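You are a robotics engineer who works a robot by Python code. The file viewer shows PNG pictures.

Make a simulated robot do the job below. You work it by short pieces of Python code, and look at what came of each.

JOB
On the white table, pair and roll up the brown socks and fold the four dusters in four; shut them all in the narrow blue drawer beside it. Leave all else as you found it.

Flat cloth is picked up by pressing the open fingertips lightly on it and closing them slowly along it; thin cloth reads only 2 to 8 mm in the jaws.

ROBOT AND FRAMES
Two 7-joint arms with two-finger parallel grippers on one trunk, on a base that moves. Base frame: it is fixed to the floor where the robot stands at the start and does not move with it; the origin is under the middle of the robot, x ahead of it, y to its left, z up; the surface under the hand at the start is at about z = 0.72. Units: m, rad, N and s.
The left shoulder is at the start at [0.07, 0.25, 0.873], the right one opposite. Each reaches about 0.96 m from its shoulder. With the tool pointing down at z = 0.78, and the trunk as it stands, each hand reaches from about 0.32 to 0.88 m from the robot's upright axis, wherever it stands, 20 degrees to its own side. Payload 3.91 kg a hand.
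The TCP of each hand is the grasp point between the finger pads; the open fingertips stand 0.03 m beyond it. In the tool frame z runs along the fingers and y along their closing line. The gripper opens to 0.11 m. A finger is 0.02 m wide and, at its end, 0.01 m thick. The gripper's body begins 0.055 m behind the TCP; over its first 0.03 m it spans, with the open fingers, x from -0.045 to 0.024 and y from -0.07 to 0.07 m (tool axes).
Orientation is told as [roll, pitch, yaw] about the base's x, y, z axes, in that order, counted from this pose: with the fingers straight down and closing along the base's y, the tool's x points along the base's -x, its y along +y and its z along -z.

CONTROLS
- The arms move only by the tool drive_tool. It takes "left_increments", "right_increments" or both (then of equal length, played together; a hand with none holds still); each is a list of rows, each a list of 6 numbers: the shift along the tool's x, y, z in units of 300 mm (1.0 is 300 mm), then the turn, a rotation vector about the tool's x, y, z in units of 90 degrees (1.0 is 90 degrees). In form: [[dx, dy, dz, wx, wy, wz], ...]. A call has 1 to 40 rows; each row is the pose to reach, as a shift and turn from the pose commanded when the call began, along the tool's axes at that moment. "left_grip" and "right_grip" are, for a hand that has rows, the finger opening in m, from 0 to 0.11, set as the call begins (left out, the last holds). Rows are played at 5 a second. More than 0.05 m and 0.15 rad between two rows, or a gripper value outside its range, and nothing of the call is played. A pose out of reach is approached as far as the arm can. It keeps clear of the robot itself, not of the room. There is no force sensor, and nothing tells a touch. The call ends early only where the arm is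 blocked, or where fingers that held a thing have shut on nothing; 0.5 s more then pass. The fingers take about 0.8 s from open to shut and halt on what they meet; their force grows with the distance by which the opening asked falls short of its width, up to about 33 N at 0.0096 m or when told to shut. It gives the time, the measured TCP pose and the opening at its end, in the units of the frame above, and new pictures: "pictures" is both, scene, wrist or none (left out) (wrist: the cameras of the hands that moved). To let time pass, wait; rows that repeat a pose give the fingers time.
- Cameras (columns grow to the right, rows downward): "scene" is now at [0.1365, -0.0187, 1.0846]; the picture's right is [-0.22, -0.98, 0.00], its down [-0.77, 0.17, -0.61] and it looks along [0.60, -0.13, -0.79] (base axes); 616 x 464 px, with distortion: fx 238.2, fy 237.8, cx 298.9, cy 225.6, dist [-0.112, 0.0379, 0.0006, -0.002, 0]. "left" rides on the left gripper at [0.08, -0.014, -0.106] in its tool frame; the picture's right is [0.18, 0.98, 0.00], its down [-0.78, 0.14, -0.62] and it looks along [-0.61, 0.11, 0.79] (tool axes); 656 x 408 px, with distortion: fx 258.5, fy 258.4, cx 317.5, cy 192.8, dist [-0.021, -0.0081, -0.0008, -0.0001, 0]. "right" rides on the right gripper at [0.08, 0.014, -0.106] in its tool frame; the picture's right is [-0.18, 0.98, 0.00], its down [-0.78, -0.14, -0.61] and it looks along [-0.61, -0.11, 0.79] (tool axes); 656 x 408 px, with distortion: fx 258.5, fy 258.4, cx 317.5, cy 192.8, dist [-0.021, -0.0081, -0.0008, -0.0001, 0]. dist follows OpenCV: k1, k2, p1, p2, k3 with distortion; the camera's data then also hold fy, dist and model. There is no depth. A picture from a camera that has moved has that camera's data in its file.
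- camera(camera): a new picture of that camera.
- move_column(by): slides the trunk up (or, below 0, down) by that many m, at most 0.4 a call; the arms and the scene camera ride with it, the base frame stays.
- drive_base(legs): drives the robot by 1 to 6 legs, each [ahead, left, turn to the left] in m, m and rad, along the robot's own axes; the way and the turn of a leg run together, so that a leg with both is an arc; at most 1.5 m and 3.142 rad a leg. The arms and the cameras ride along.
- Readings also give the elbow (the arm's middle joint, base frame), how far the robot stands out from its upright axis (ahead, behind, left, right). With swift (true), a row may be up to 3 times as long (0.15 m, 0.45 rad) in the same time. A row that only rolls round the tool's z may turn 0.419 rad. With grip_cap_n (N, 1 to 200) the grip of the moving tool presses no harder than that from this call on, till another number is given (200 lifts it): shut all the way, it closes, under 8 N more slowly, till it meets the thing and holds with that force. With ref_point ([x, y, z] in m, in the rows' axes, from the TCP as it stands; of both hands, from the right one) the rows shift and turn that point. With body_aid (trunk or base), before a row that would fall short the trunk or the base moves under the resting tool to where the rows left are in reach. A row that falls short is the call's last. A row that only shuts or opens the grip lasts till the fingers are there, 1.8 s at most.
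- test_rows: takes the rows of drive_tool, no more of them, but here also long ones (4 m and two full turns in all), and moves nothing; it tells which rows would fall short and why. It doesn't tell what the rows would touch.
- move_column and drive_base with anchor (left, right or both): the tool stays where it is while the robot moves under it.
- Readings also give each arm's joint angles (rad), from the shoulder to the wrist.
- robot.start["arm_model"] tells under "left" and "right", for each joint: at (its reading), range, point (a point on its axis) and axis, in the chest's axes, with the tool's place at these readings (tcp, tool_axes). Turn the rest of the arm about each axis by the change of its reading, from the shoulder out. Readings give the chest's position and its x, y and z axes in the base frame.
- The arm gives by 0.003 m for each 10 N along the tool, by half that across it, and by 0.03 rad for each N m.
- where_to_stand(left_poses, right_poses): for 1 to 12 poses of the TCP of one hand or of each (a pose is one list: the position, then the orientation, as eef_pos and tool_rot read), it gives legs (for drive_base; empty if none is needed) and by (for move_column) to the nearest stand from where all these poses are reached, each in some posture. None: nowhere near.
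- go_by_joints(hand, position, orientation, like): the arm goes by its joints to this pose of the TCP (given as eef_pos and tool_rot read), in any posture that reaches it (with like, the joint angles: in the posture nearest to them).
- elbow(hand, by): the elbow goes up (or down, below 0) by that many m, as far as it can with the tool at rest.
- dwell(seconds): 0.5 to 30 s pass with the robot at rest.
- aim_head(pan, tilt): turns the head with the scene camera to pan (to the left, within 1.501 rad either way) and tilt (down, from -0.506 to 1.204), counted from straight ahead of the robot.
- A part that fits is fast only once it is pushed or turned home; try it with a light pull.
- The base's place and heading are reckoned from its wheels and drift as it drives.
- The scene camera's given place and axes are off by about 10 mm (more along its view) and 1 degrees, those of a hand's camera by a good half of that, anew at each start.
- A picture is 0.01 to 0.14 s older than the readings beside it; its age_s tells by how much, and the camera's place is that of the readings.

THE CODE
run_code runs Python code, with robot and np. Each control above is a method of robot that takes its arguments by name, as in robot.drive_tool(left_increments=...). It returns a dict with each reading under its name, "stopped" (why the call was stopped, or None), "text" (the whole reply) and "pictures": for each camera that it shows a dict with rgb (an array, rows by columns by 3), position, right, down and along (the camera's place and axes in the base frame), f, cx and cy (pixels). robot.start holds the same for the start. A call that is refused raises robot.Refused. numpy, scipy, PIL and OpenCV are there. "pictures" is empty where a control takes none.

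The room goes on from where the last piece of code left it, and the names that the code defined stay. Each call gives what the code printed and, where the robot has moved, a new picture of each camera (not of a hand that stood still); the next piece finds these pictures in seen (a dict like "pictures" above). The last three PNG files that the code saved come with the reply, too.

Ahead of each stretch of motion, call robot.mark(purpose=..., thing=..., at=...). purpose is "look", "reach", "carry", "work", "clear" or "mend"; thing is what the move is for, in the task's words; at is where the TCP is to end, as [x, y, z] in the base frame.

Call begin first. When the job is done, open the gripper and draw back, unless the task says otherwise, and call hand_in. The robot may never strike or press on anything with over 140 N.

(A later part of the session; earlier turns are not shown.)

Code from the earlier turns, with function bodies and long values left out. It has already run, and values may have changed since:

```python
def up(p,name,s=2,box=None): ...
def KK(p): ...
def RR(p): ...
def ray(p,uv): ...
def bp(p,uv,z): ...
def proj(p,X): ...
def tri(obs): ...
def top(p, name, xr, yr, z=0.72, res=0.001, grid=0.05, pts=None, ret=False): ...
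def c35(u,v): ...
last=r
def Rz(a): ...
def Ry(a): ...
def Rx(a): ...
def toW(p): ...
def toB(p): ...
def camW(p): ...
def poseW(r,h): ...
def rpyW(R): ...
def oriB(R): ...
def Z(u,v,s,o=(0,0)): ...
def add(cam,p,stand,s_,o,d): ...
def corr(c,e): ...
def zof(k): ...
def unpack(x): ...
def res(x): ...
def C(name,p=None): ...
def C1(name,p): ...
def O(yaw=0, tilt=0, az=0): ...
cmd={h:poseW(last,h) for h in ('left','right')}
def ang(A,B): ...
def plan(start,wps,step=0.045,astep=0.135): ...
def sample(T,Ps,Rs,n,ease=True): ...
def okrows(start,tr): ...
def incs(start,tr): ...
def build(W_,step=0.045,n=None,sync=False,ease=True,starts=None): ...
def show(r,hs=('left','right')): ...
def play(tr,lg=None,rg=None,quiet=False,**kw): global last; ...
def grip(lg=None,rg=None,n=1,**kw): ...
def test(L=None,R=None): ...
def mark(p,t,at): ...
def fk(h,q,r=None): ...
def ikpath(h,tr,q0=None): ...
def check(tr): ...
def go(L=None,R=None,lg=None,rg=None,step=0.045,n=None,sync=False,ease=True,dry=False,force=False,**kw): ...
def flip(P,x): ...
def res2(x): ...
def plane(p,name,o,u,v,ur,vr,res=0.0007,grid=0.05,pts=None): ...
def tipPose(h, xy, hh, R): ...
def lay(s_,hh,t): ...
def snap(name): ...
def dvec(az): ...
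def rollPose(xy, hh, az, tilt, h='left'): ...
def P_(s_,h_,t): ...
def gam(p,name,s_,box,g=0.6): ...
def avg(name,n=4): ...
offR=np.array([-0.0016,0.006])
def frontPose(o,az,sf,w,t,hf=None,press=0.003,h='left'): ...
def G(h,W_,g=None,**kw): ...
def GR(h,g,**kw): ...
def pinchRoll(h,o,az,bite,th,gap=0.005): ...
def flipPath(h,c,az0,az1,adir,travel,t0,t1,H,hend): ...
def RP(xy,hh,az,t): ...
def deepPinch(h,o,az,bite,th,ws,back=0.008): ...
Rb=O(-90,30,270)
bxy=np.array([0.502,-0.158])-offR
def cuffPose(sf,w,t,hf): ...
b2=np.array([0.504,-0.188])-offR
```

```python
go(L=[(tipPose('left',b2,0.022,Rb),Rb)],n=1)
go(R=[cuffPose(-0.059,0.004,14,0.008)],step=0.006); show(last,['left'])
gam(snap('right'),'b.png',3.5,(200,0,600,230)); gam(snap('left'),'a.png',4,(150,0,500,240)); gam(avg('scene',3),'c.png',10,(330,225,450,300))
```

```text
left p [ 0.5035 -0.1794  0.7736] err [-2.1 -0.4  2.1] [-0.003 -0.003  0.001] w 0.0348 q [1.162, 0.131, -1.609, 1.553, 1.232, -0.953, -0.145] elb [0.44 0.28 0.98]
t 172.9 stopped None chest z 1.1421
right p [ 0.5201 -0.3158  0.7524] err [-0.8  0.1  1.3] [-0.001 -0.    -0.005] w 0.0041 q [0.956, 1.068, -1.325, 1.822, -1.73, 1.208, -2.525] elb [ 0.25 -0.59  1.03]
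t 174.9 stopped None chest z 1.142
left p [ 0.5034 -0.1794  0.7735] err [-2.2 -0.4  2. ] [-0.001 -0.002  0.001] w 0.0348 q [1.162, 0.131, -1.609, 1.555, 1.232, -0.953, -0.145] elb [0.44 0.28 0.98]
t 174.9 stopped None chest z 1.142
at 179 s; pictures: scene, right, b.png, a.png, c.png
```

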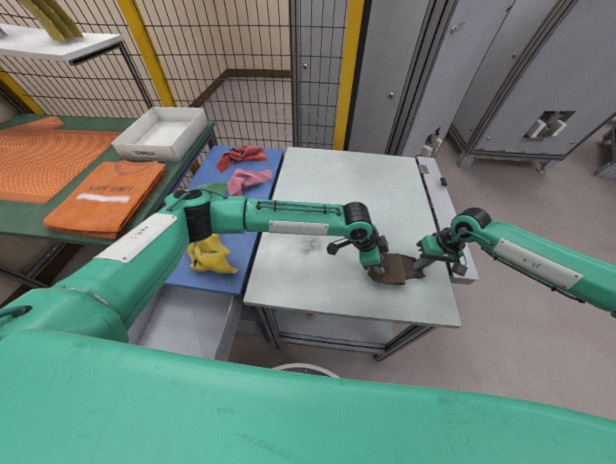

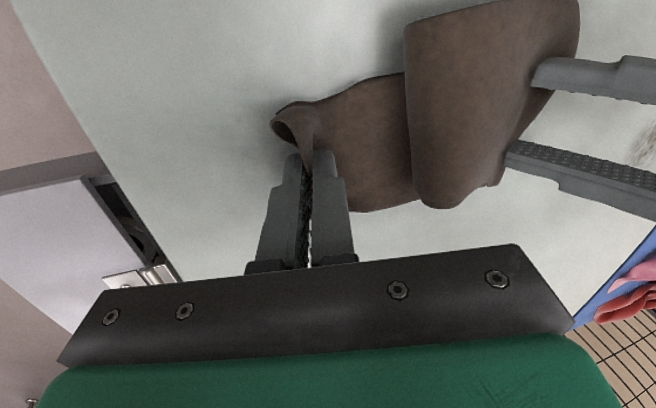

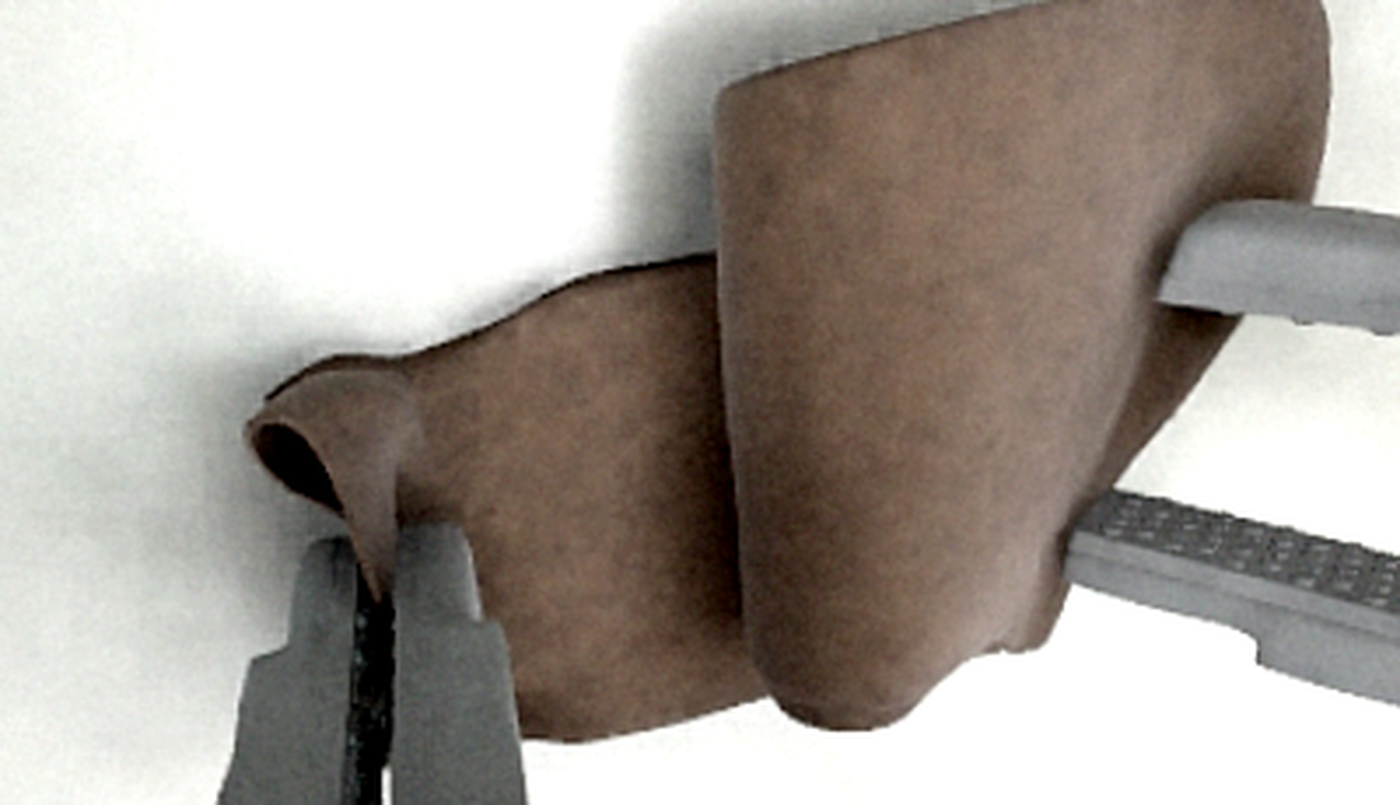

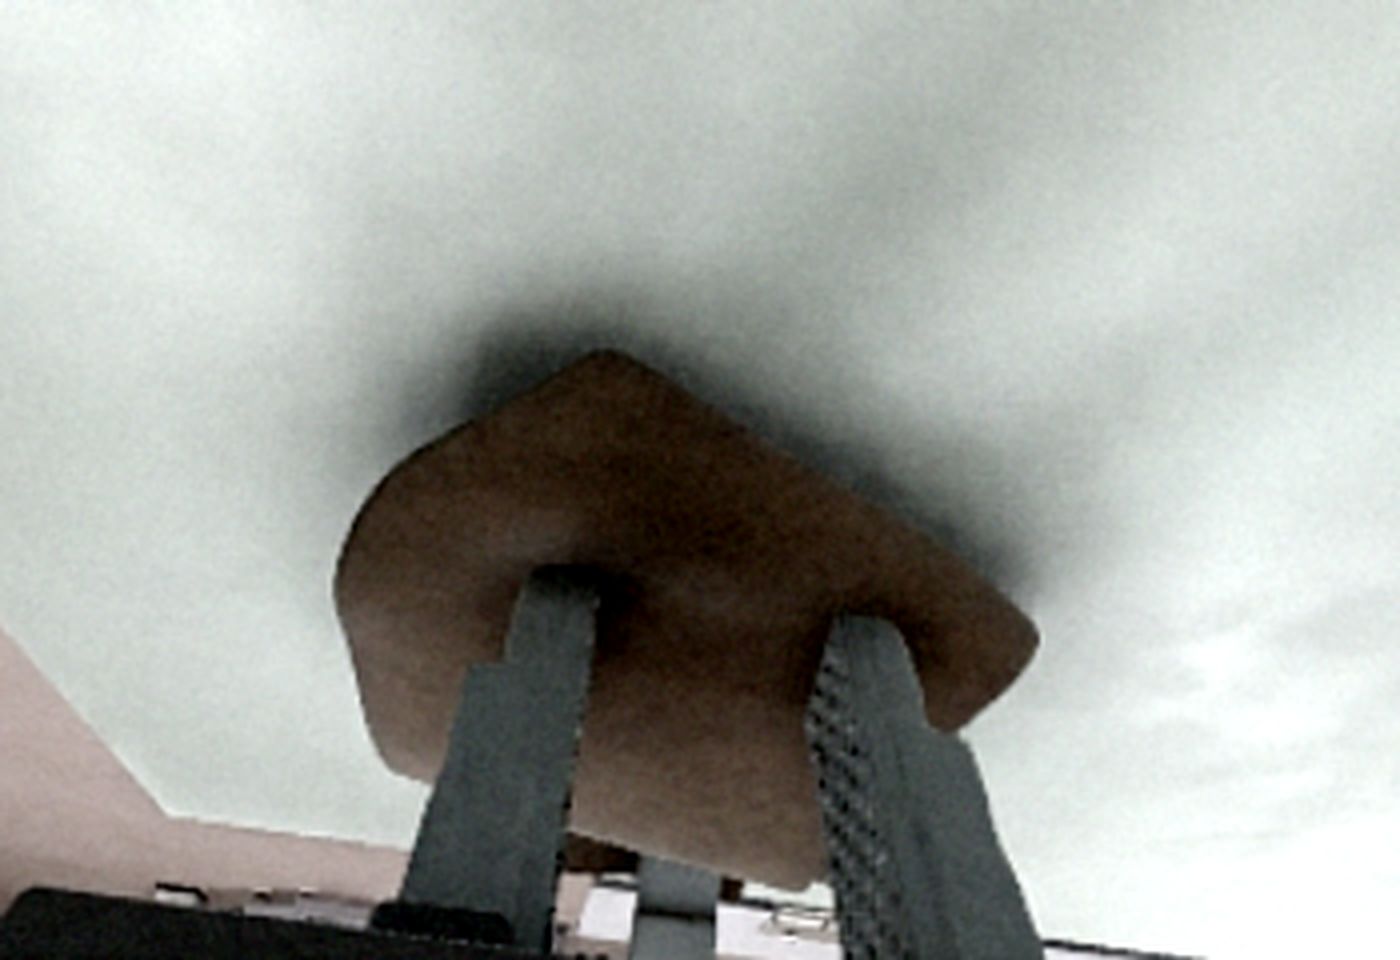

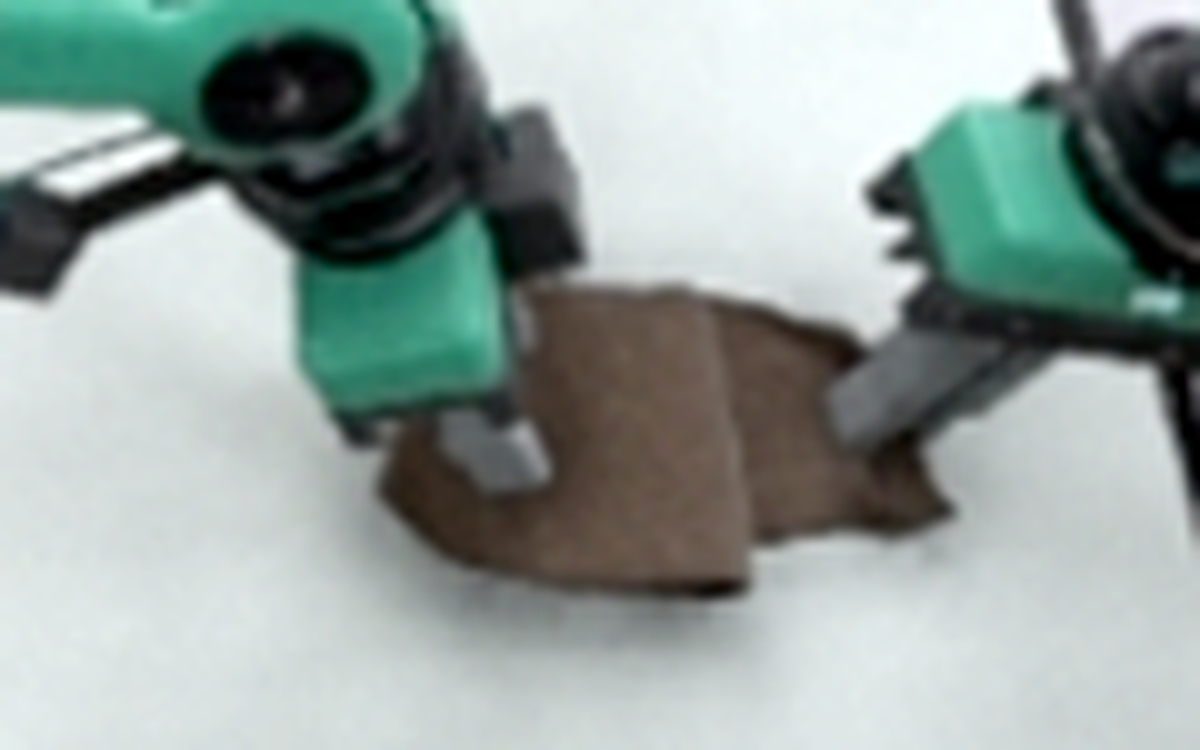

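```python
cs=avg('scene',3); cl=avg('left',3); cr=avg('right',3)
up(cs,'s.png',2); up(cl,'l.png',2); up(cr,'r.png',2)
print(cmd)
```

```text
{'left': (array([ 0.5056, -0.179 ,  0.7715]), array([[-0.   ,  1.   , -0.   ],
       [ 0.866,  0.   , -0.5  ],
       [-0.5  , -0.   , -0.866]])), 'right': (array([ 0.5209, -0.3159,  0.7511]), array([[-0.9962, -0.0846, -0.0211],
       [-0.0872,  0.9666,  0.241 ],
       [ 0.    ,  0.2419, -0.9703]]))}
at 179 s; pictures: s.png, l.png, r.png
```

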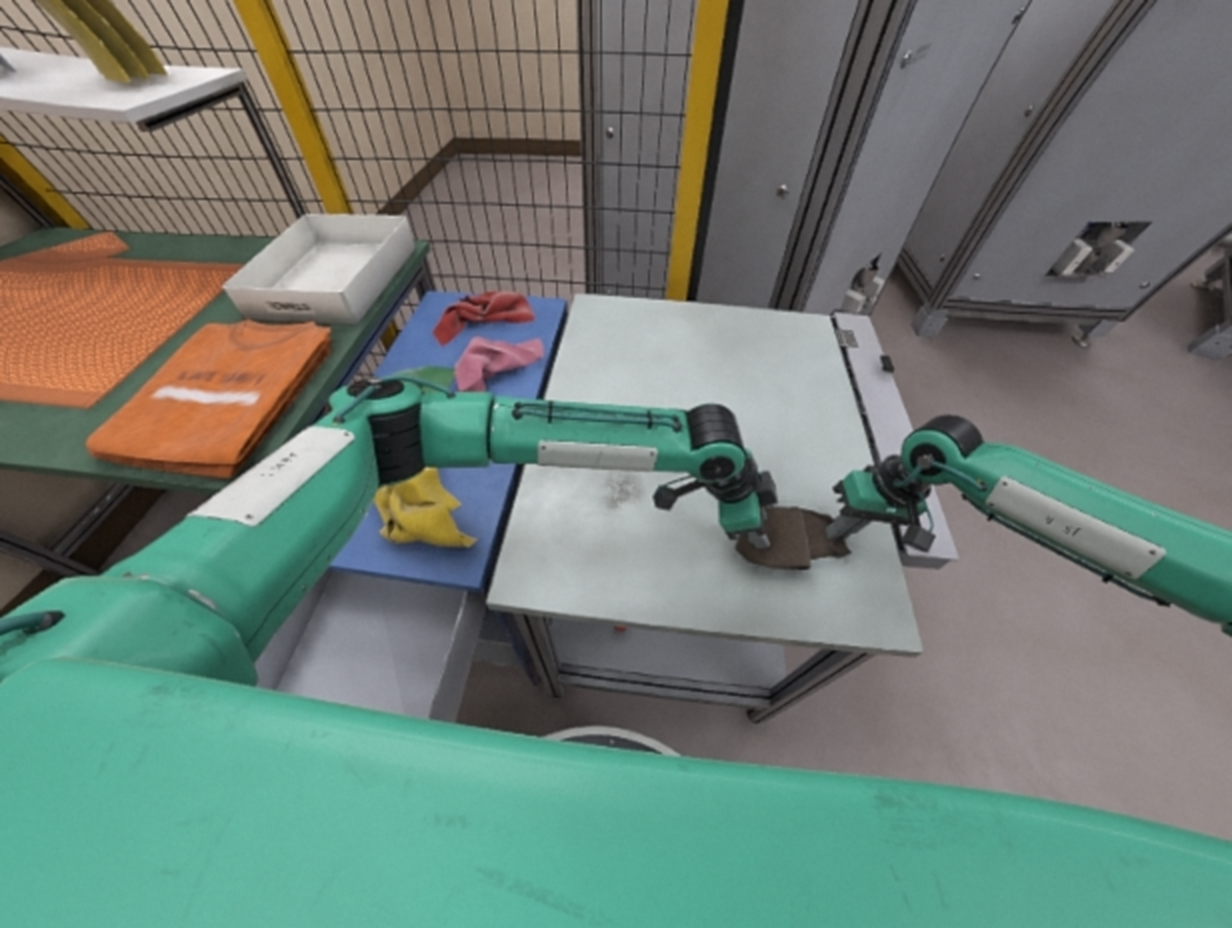

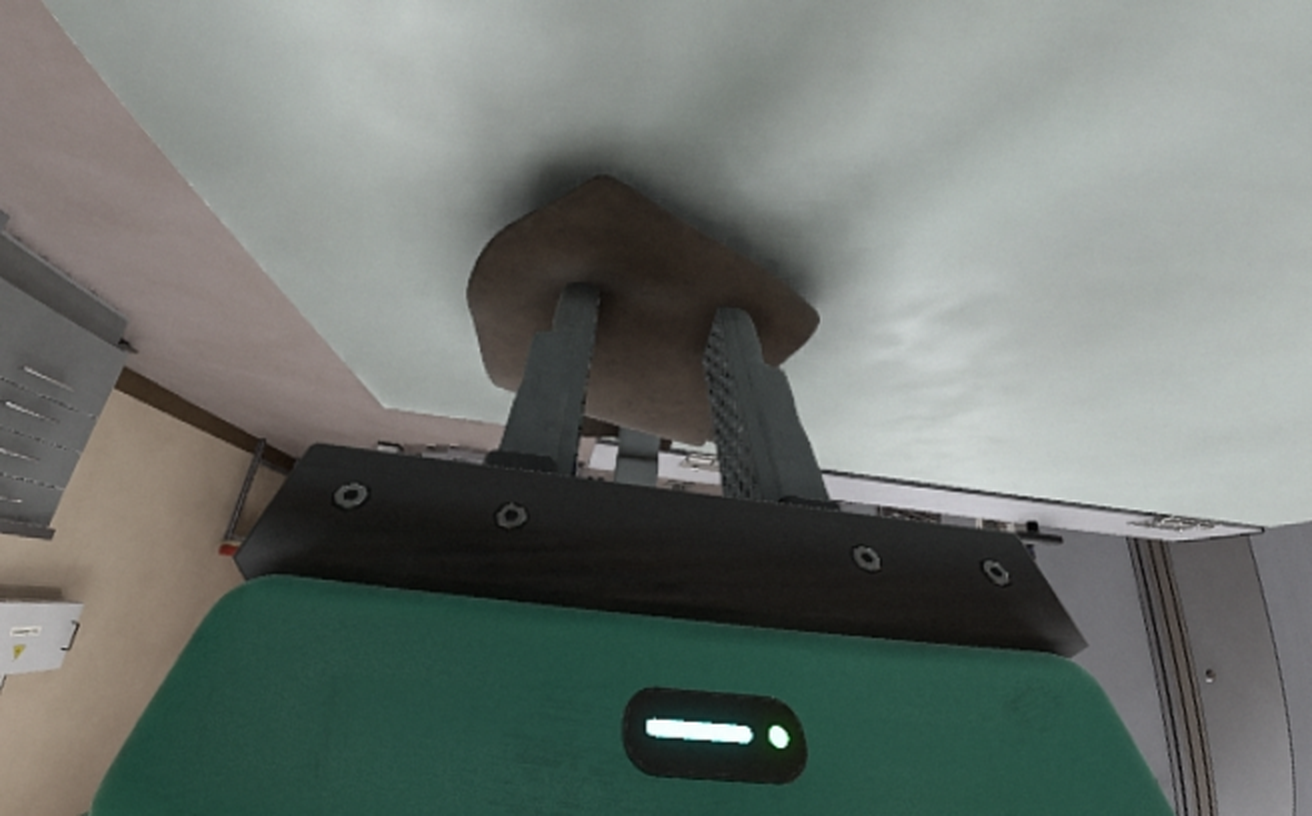

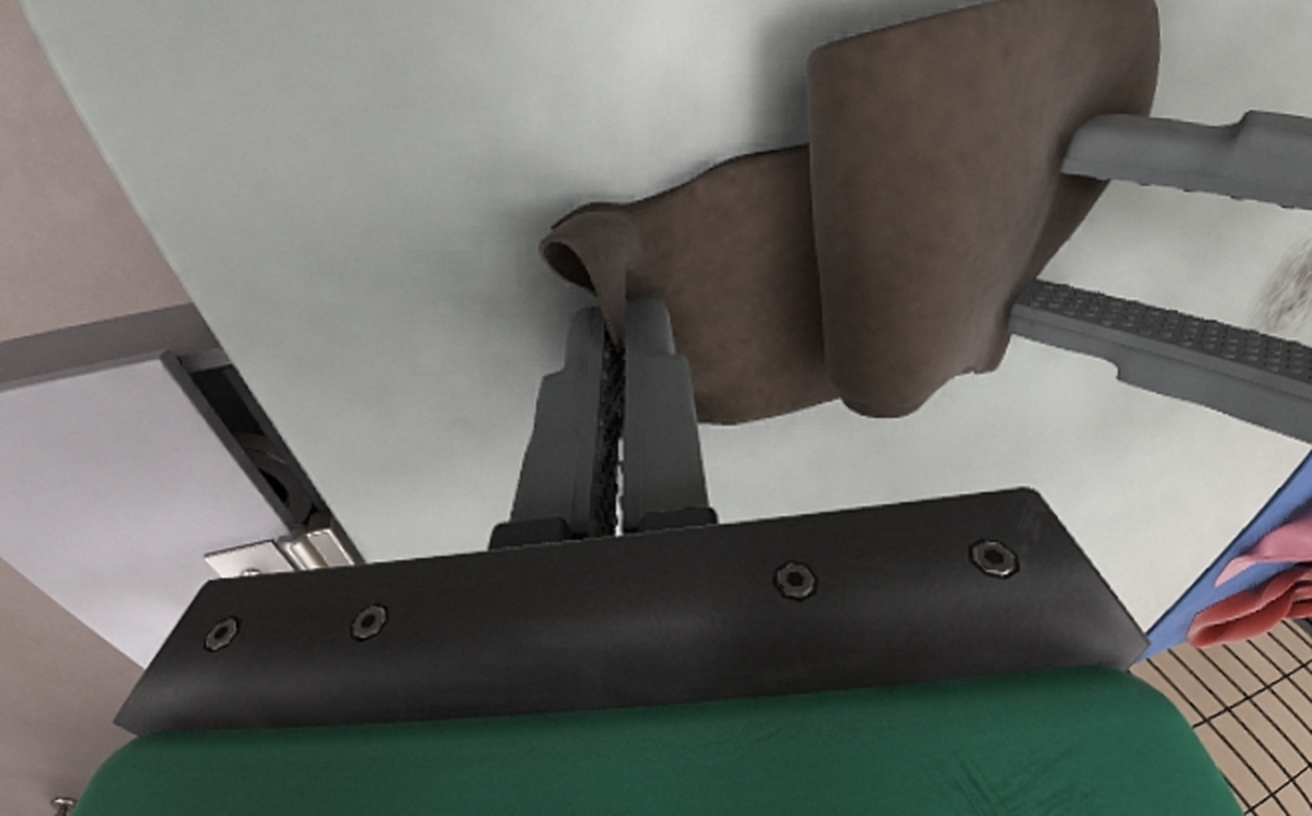

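```python
top(cr,'tr.png',(0.42,0.60),(-0.36,-0.14),z=0.735,res=0.0003,grid=0.02)
top(cs,'ts.png',(0.42,0.60),(-0.36,-0.14),z=0.735,res=0.0003,grid=0.02)
top(cl,'tl.png',(0.42,0.60),(-0.36,-0.14),z=0.74,res=0.0003,grid=0.02)
```

```text
at 179 s; pictures: tr.png, ts.png, tl.png
```

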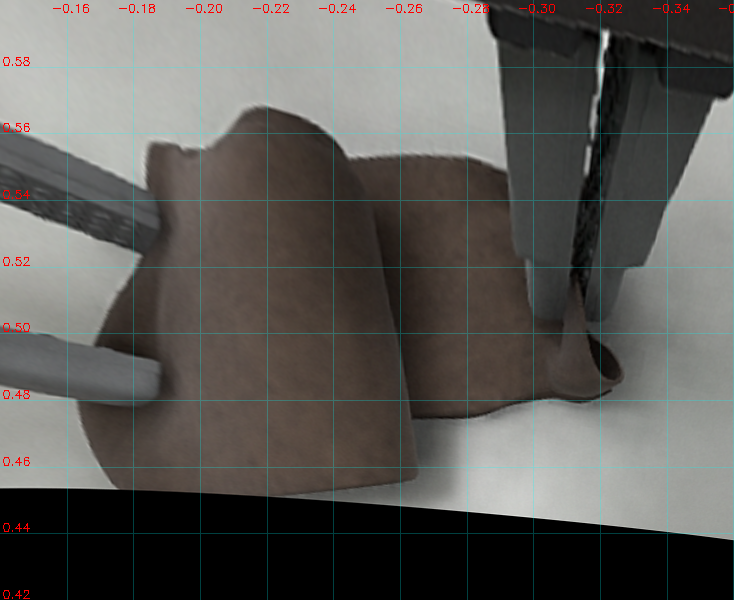

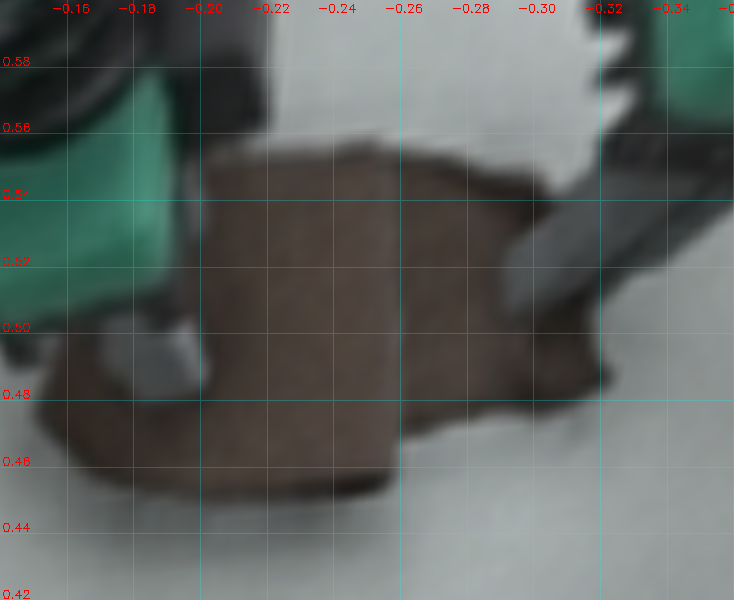

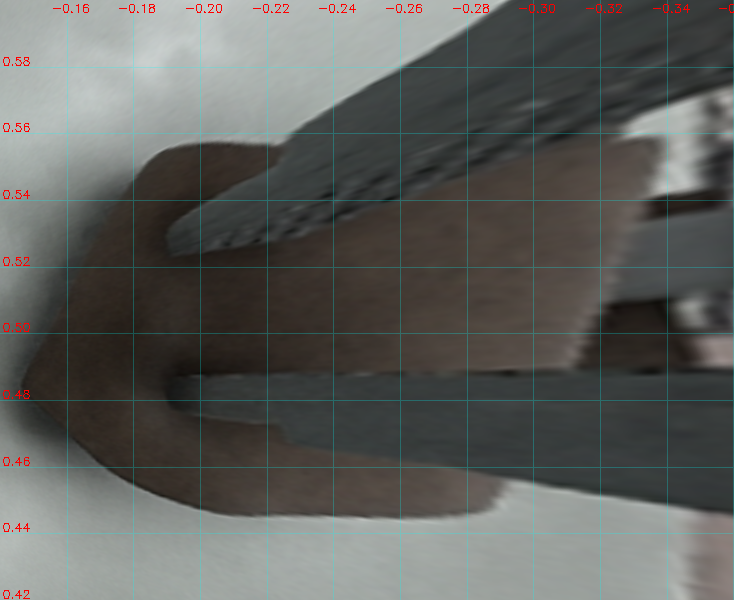

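```python
from scipy.spatial import cKDTree
def boxpts(x,y,z,d=0.012):
    g=[np.linspace(a,b,max(2,int(np.ceil((b-a)/d))+1)) for a,b in (x,y,z)]
    P=np.stack(np.meshgrid(*g,indexing='ij'),-1).reshape(-1,3)
    m=np.zeros(len(P),bool)
    for i,(a,b) in enumerate((x,y,z)): m|=np.isclose(P[:,i],a)|np.isclose(P[:,i],b)
    return P[m]
def handpts(h,w,fingers=True):
    s=-1 if h=='left' else 1
    P=[boxpts((-0.045,0.024),(-0.07,0.07),(-0.085,-0.055)),boxpts((-0.045,0.04),(-0.055,0.055),(-0.14,-0.085)),boxpts((-0.045,0.045),(-0.045,0.045),(-0.24,-0.14)),
       boxpts((0.04,0.10),(s*0.014-0.024,s*0.014+0.024),(-0.135,-0.095))]
    if fingers: P+=[boxpts((-0.01,0.01),(w/2,w/2+0.011),(-0.055,0.03),0.008),boxpts((-0.01,0.01),(-w/2-0.011,-w/2),(-0.055,0.03),0.008)]
    return np.vstack(P)
def envd(P,drawer=True):
    # distance of points to table, cabinet and open drawer (negative = inside)
    B=[((0.36,1.12),(-0.41,0.19),(0.68,0.716)),((0.383,1.10),(0.21,0.555),(0.688,0.716)),((0.36,0.9),(-0.52,-0.42),(0.3,0.73))]
    if drawer: B+=[((0.083,0.103),(0.215,0.555),(0.55,0.69)),((0.1,0.6),(0.225,0.24),(0.55,0.685)),((0.1,0.6),(0.535,0.55),(0.55,0.685)),((0.1,0.6),(0.225,0.55),(0.55,0.572))]
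    out=[]
    for b in B:
        lo=np.array([a[0] for a in b]); hi=np.array([a[1] for a in b]); q=np.maximum(lo-P,P-hi)
        out.append((np.linalg.norm(np.maximum(q,0),axis=1)+np.minimum(q.max(1),0)).min())
    return min(out)
def clear(tr,wl=0.05,wr=0.05,verbose=True):
    n=len(next(iter(tr.values()))); res=[]
    for i in range(n):
        P={};Bd={}
        for h,w in (('left',wl),('right',wr)):
            p,R=tr[h][i] if h in tr else cmd[h]
            P[h]=p+handpts(h,w)@R.T; Bd[h]=p+handpts(h,w,False)@R.T
        res.append((cKDTree(P['left']).query(P['right'])[0].min(),envd(Bd['left']),envd(Bd['right']),envd(P['left']),envd(P['right'])))
    res=np.array(res)
    if verbose: print('hands',np.round(res[:,0].min(),3),'@',res[:,0].argmin(),'| body-env L,R',np.round(res[:,1:3].min(0),3),res[:,1:3].argmin(0),'| all-env L,R',np.round(res[:,3:].min(0),3),res[:,3:].argmin(0),'n',n)
    return res
def cp(y,hh,t,x=0.516):
    R=O(0,abs(t),90 if t>0 else 270); return tipPose('right',(x,y),hh,R),R
pl,Rl=cmd['left']
Lw=[(pl,Rl),(pl+[0,0.002,0.001],Rl),(pl+[0,0.075,0.06],O(-75,28,270)),(np.array([0.505,0.02,0.86]),O(-40,20,270)),(np.array([0.505,0.06,0.87]),O(-10,15,270))]
Rw=[(*cp(-0.290,0.045,14,0.518),0.02),(*cp(-0.265,0.066,12),0.02),(*cp(-0.245,0.069,3),0.02),(*cp(-0.222,0.060,-18),0.02),(*cp(-0.206,0.047,-36),0.02)]
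tr=go(L=Lw,R=Rw,sync=True,dry=True); res=clear(tr,0.06,0.004); print(np.round(res[:,0],3))
```

```text
17 every row is in reach
hands 0.014 @ 16 | body-env L,R [0.088 0.068] [0 0] | all-env L,R [0.024 0.009] [0 0] n 17
[0.067 0.06  0.055 0.048 0.037 0.034 0.057 0.067 0.076 0.078 0.081 0.078 0.064 0.046 0.03  0.018 0.014]
at 179 s; pictures: scene
```

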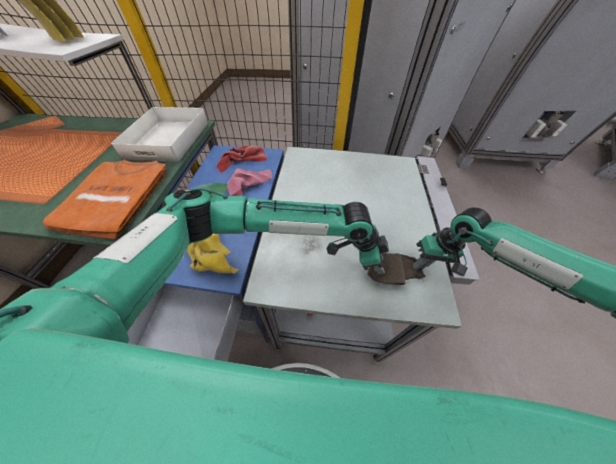

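```python
Lw=[(pl,Rl),(pl+[0,0.004,0.002],Rl),(pl+[0,0.085,0.06],O(-75,28,270)),(np.array([0.505,0.04,0.85]),O(-40,20,270)),(np.array([0.505,0.085,0.85]),O(-10,15,270))]
Rw=[(*cp(-0.290,0.045,14,0.518),0.02),(*cp(-0.265,0.066,12),0.02),(*cp(-0.245,0.069,3),0.02),(*cp(-0.222,0.060,-16),0.02),(*cp(-0.206,0.047,-33),0.02)]
tr=go(L=Lw,R=Rw,sync=True,dry=True); res=clear(tr,0.04,0.004)
mark('work','roll up the brown socks: wrap the cuffs over the roll',Rw[-1][0])
play(tr)
cs=avg('scene',3); cl=avg('left',3); cr=avg('right',3)
up(cs,'s.png',5,(330,200,490,320)); up(cl,'l.png',2); up(cr,'r.png',2)
```

```text
19 every row is in reach
hands 0.036 @ 5 | body-env L,R [0.088 0.067] [0 0] | all-env L,R [0.024 0.008] [0 0] n 19
left p [0.5031 0.0848 0.8517] err [-1.9 -0.2  1.7] [-0.006 -0.    -0.006] w 0.0348 q [1.246, 0.682, -1.471, 1.986, 1.372, -1.316, 1.1] elb [0.38 0.48 1.04]
right p [ 0.5148 -0.1891  0.7886] err [-1.2  0.5  1.9] [0.003 0.    0.002] w 0.0041 q [1.323, 0.511, -1.777, 1.812, -1.99, 1.873, -1.784] elb [ 0.42 -0.43  1.05]
t 183.6 stopped None chest z 1.1422
at 184 s; pictures: scene, right, left, s.png, l.png, r.png
```

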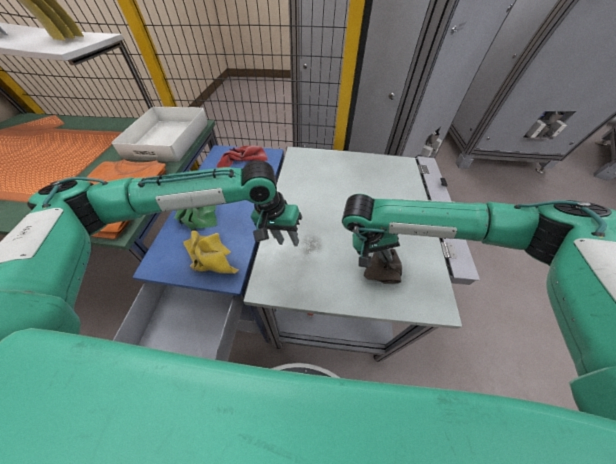

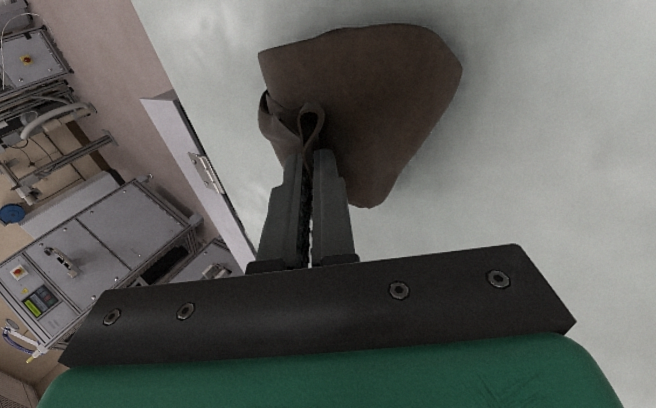

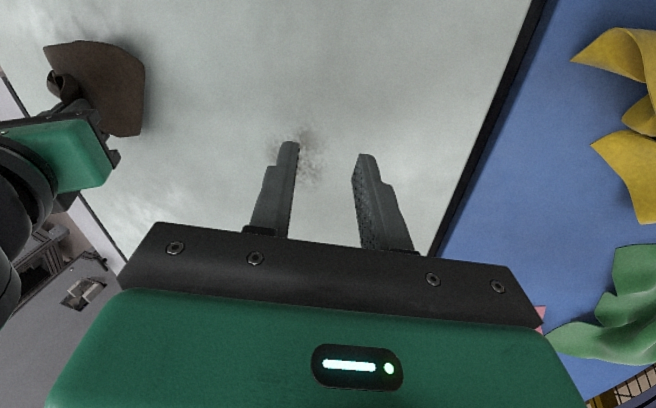

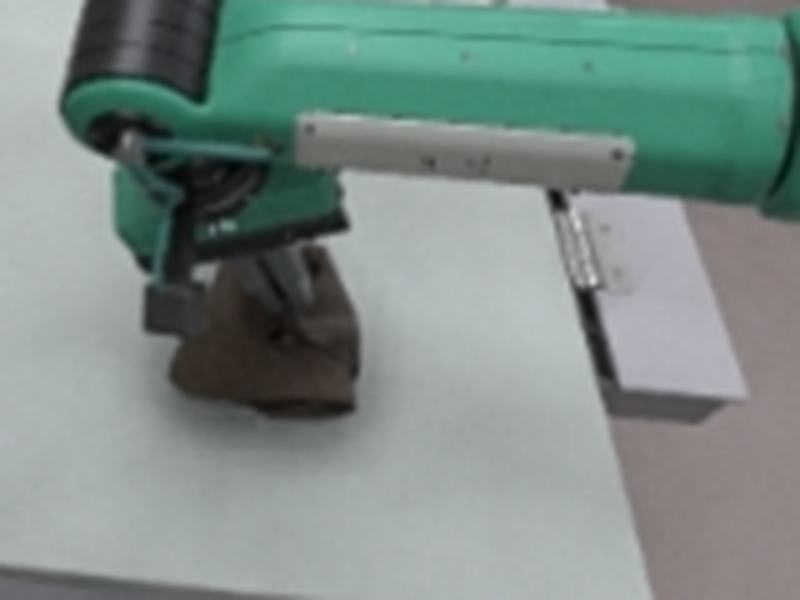

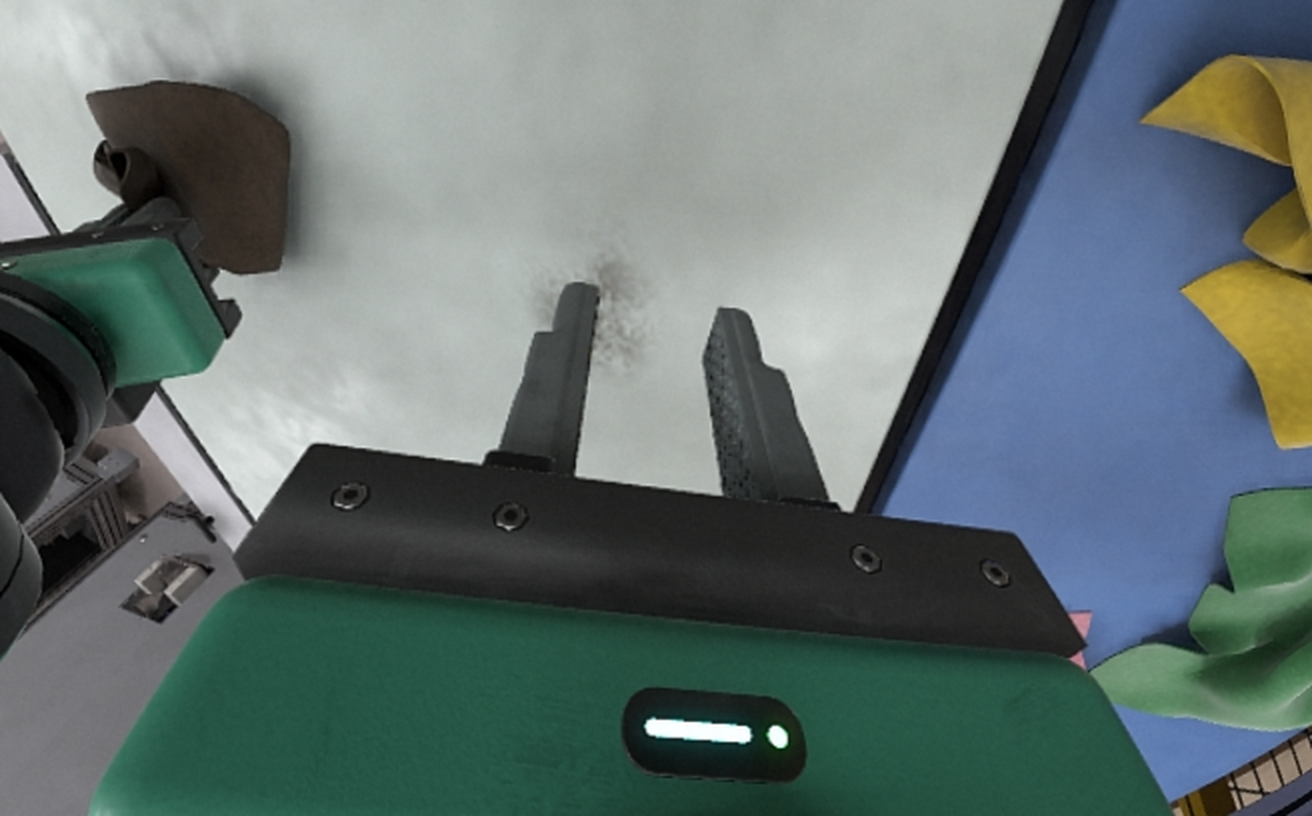

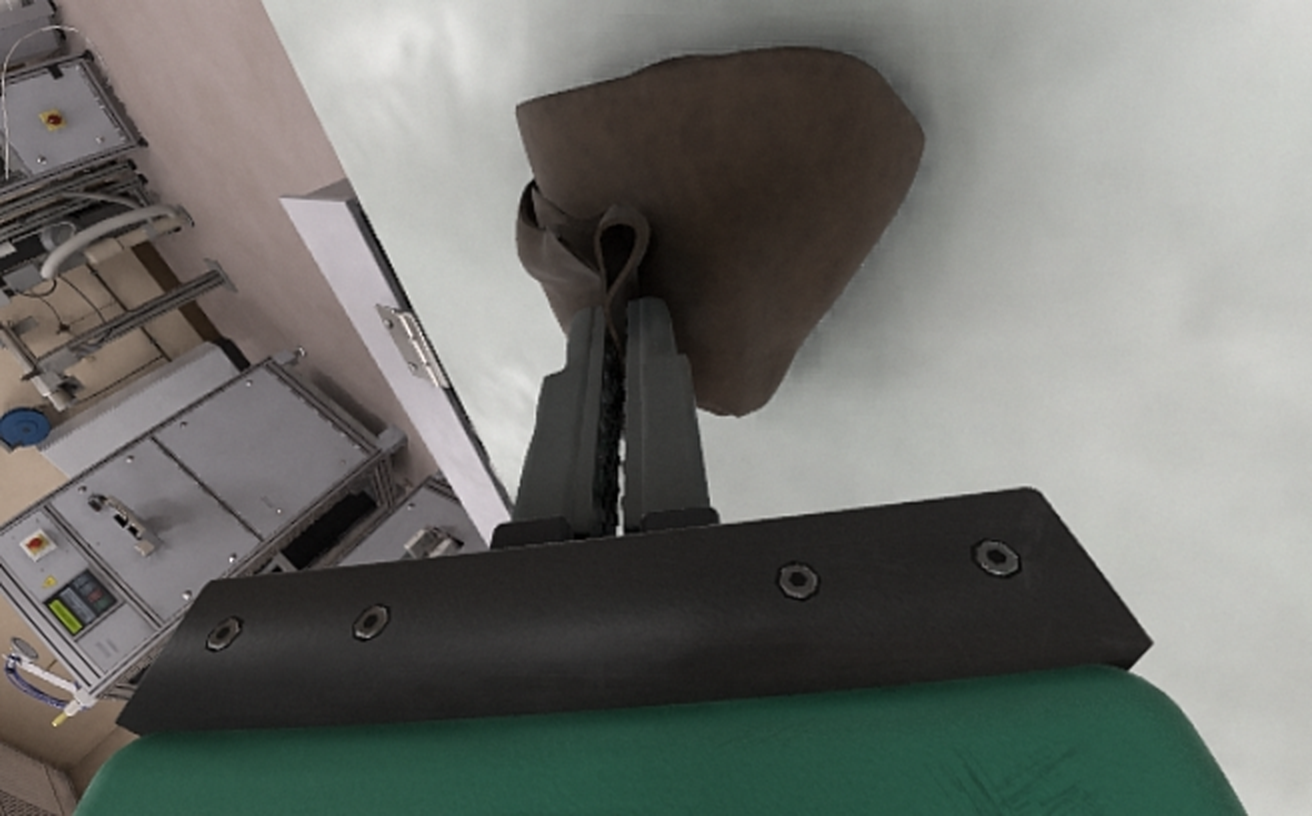

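```python
gam(cr,'r.png',4,(230,10,490,230)); gam(cl,'l.png',6,(20,20,170,150))
top(cs,'ts.png',(0.42,0.60),(-0.32,-0.10),z=0.735,res=0.0003,grid=0.02)
```

```text
at 184 s; pictures: r.png, l.png, ts.png
```

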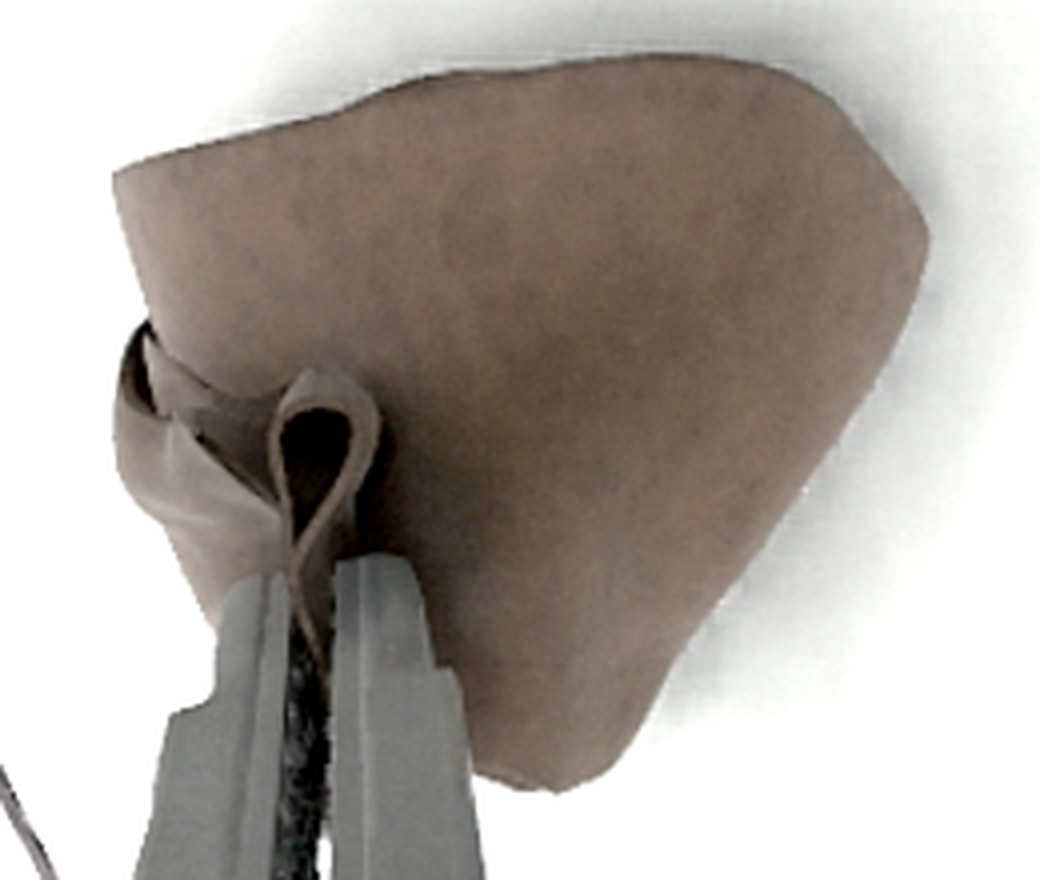

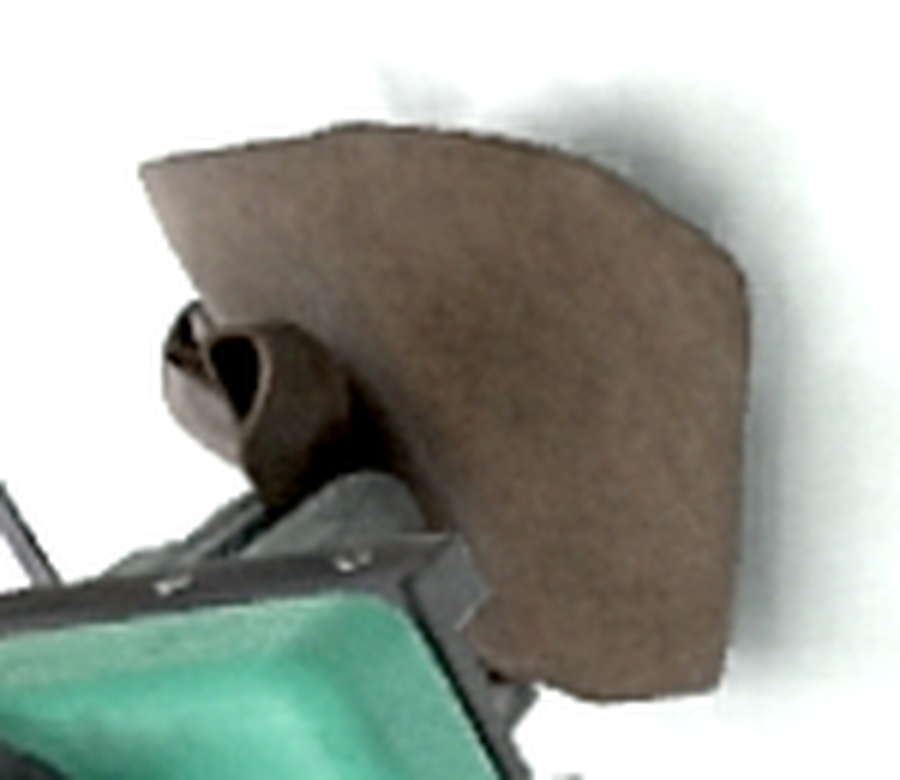

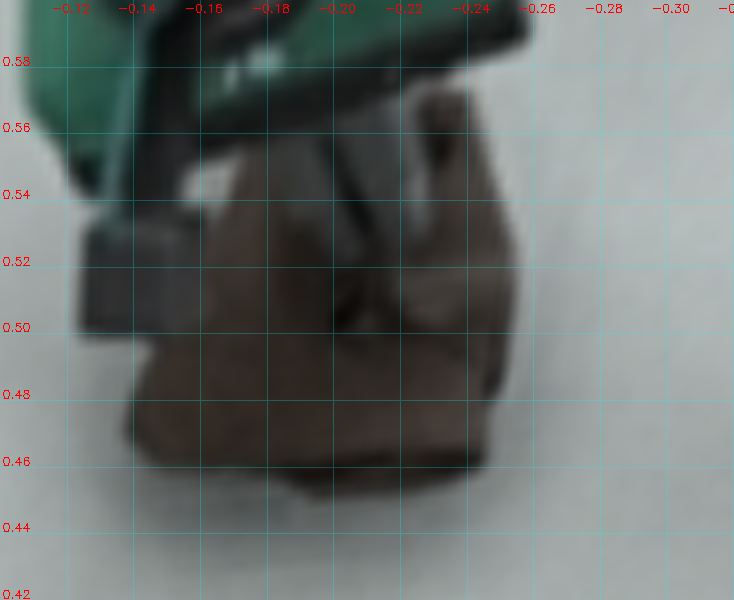

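```python
pr,Rr=cmd['right']
Rw=[(pr-0.006*Rr[:,2]+[0,0.003,-0.002],Rr,0.004),(pr-0.035*Rr[:,2]+[0,0.004,0],Rr,0.02),(np.array([0.515,-0.22,0.87]),O(-3,8,270)),(np.array([0.50,-0.36,0.89]),O(-5,14,90))]
tr=go(R=Rw,dry=True); clear(tr,0.04,0.02)
mark('clear','brown socks',Rw[-1][0])
play(tr,rg=0.022)
cs=avg('scene',3); cl=avg('left',3); cr=avg('right',3)
gam(cs,'s.png',8,(345,225,435,305)); gam(cl,'l.png',6,(0,10,170,160)); up(cr,'r.png',2)
```

```text
11 every row is in reach
hands 0.047 @ 2 | body-env L,R [0.168 0.079] [0 0] | all-env L,R [0.097 0.035] [0 0] n 11
right p [ 0.4993 -0.3601  0.8917] err [-0.7 -0.1  1.7] [ 0.005 -0.    -0.004] w 0.0218 q [1.436, 1.283, -1.592, 1.983, -1.473, 1.286, -2.382] elb [ 0.2  -0.63  1.13]
t 186.4 stopped None chest z 1.1429
at 186 s; pictures: scene, right, s.png, l.png, r.png
```

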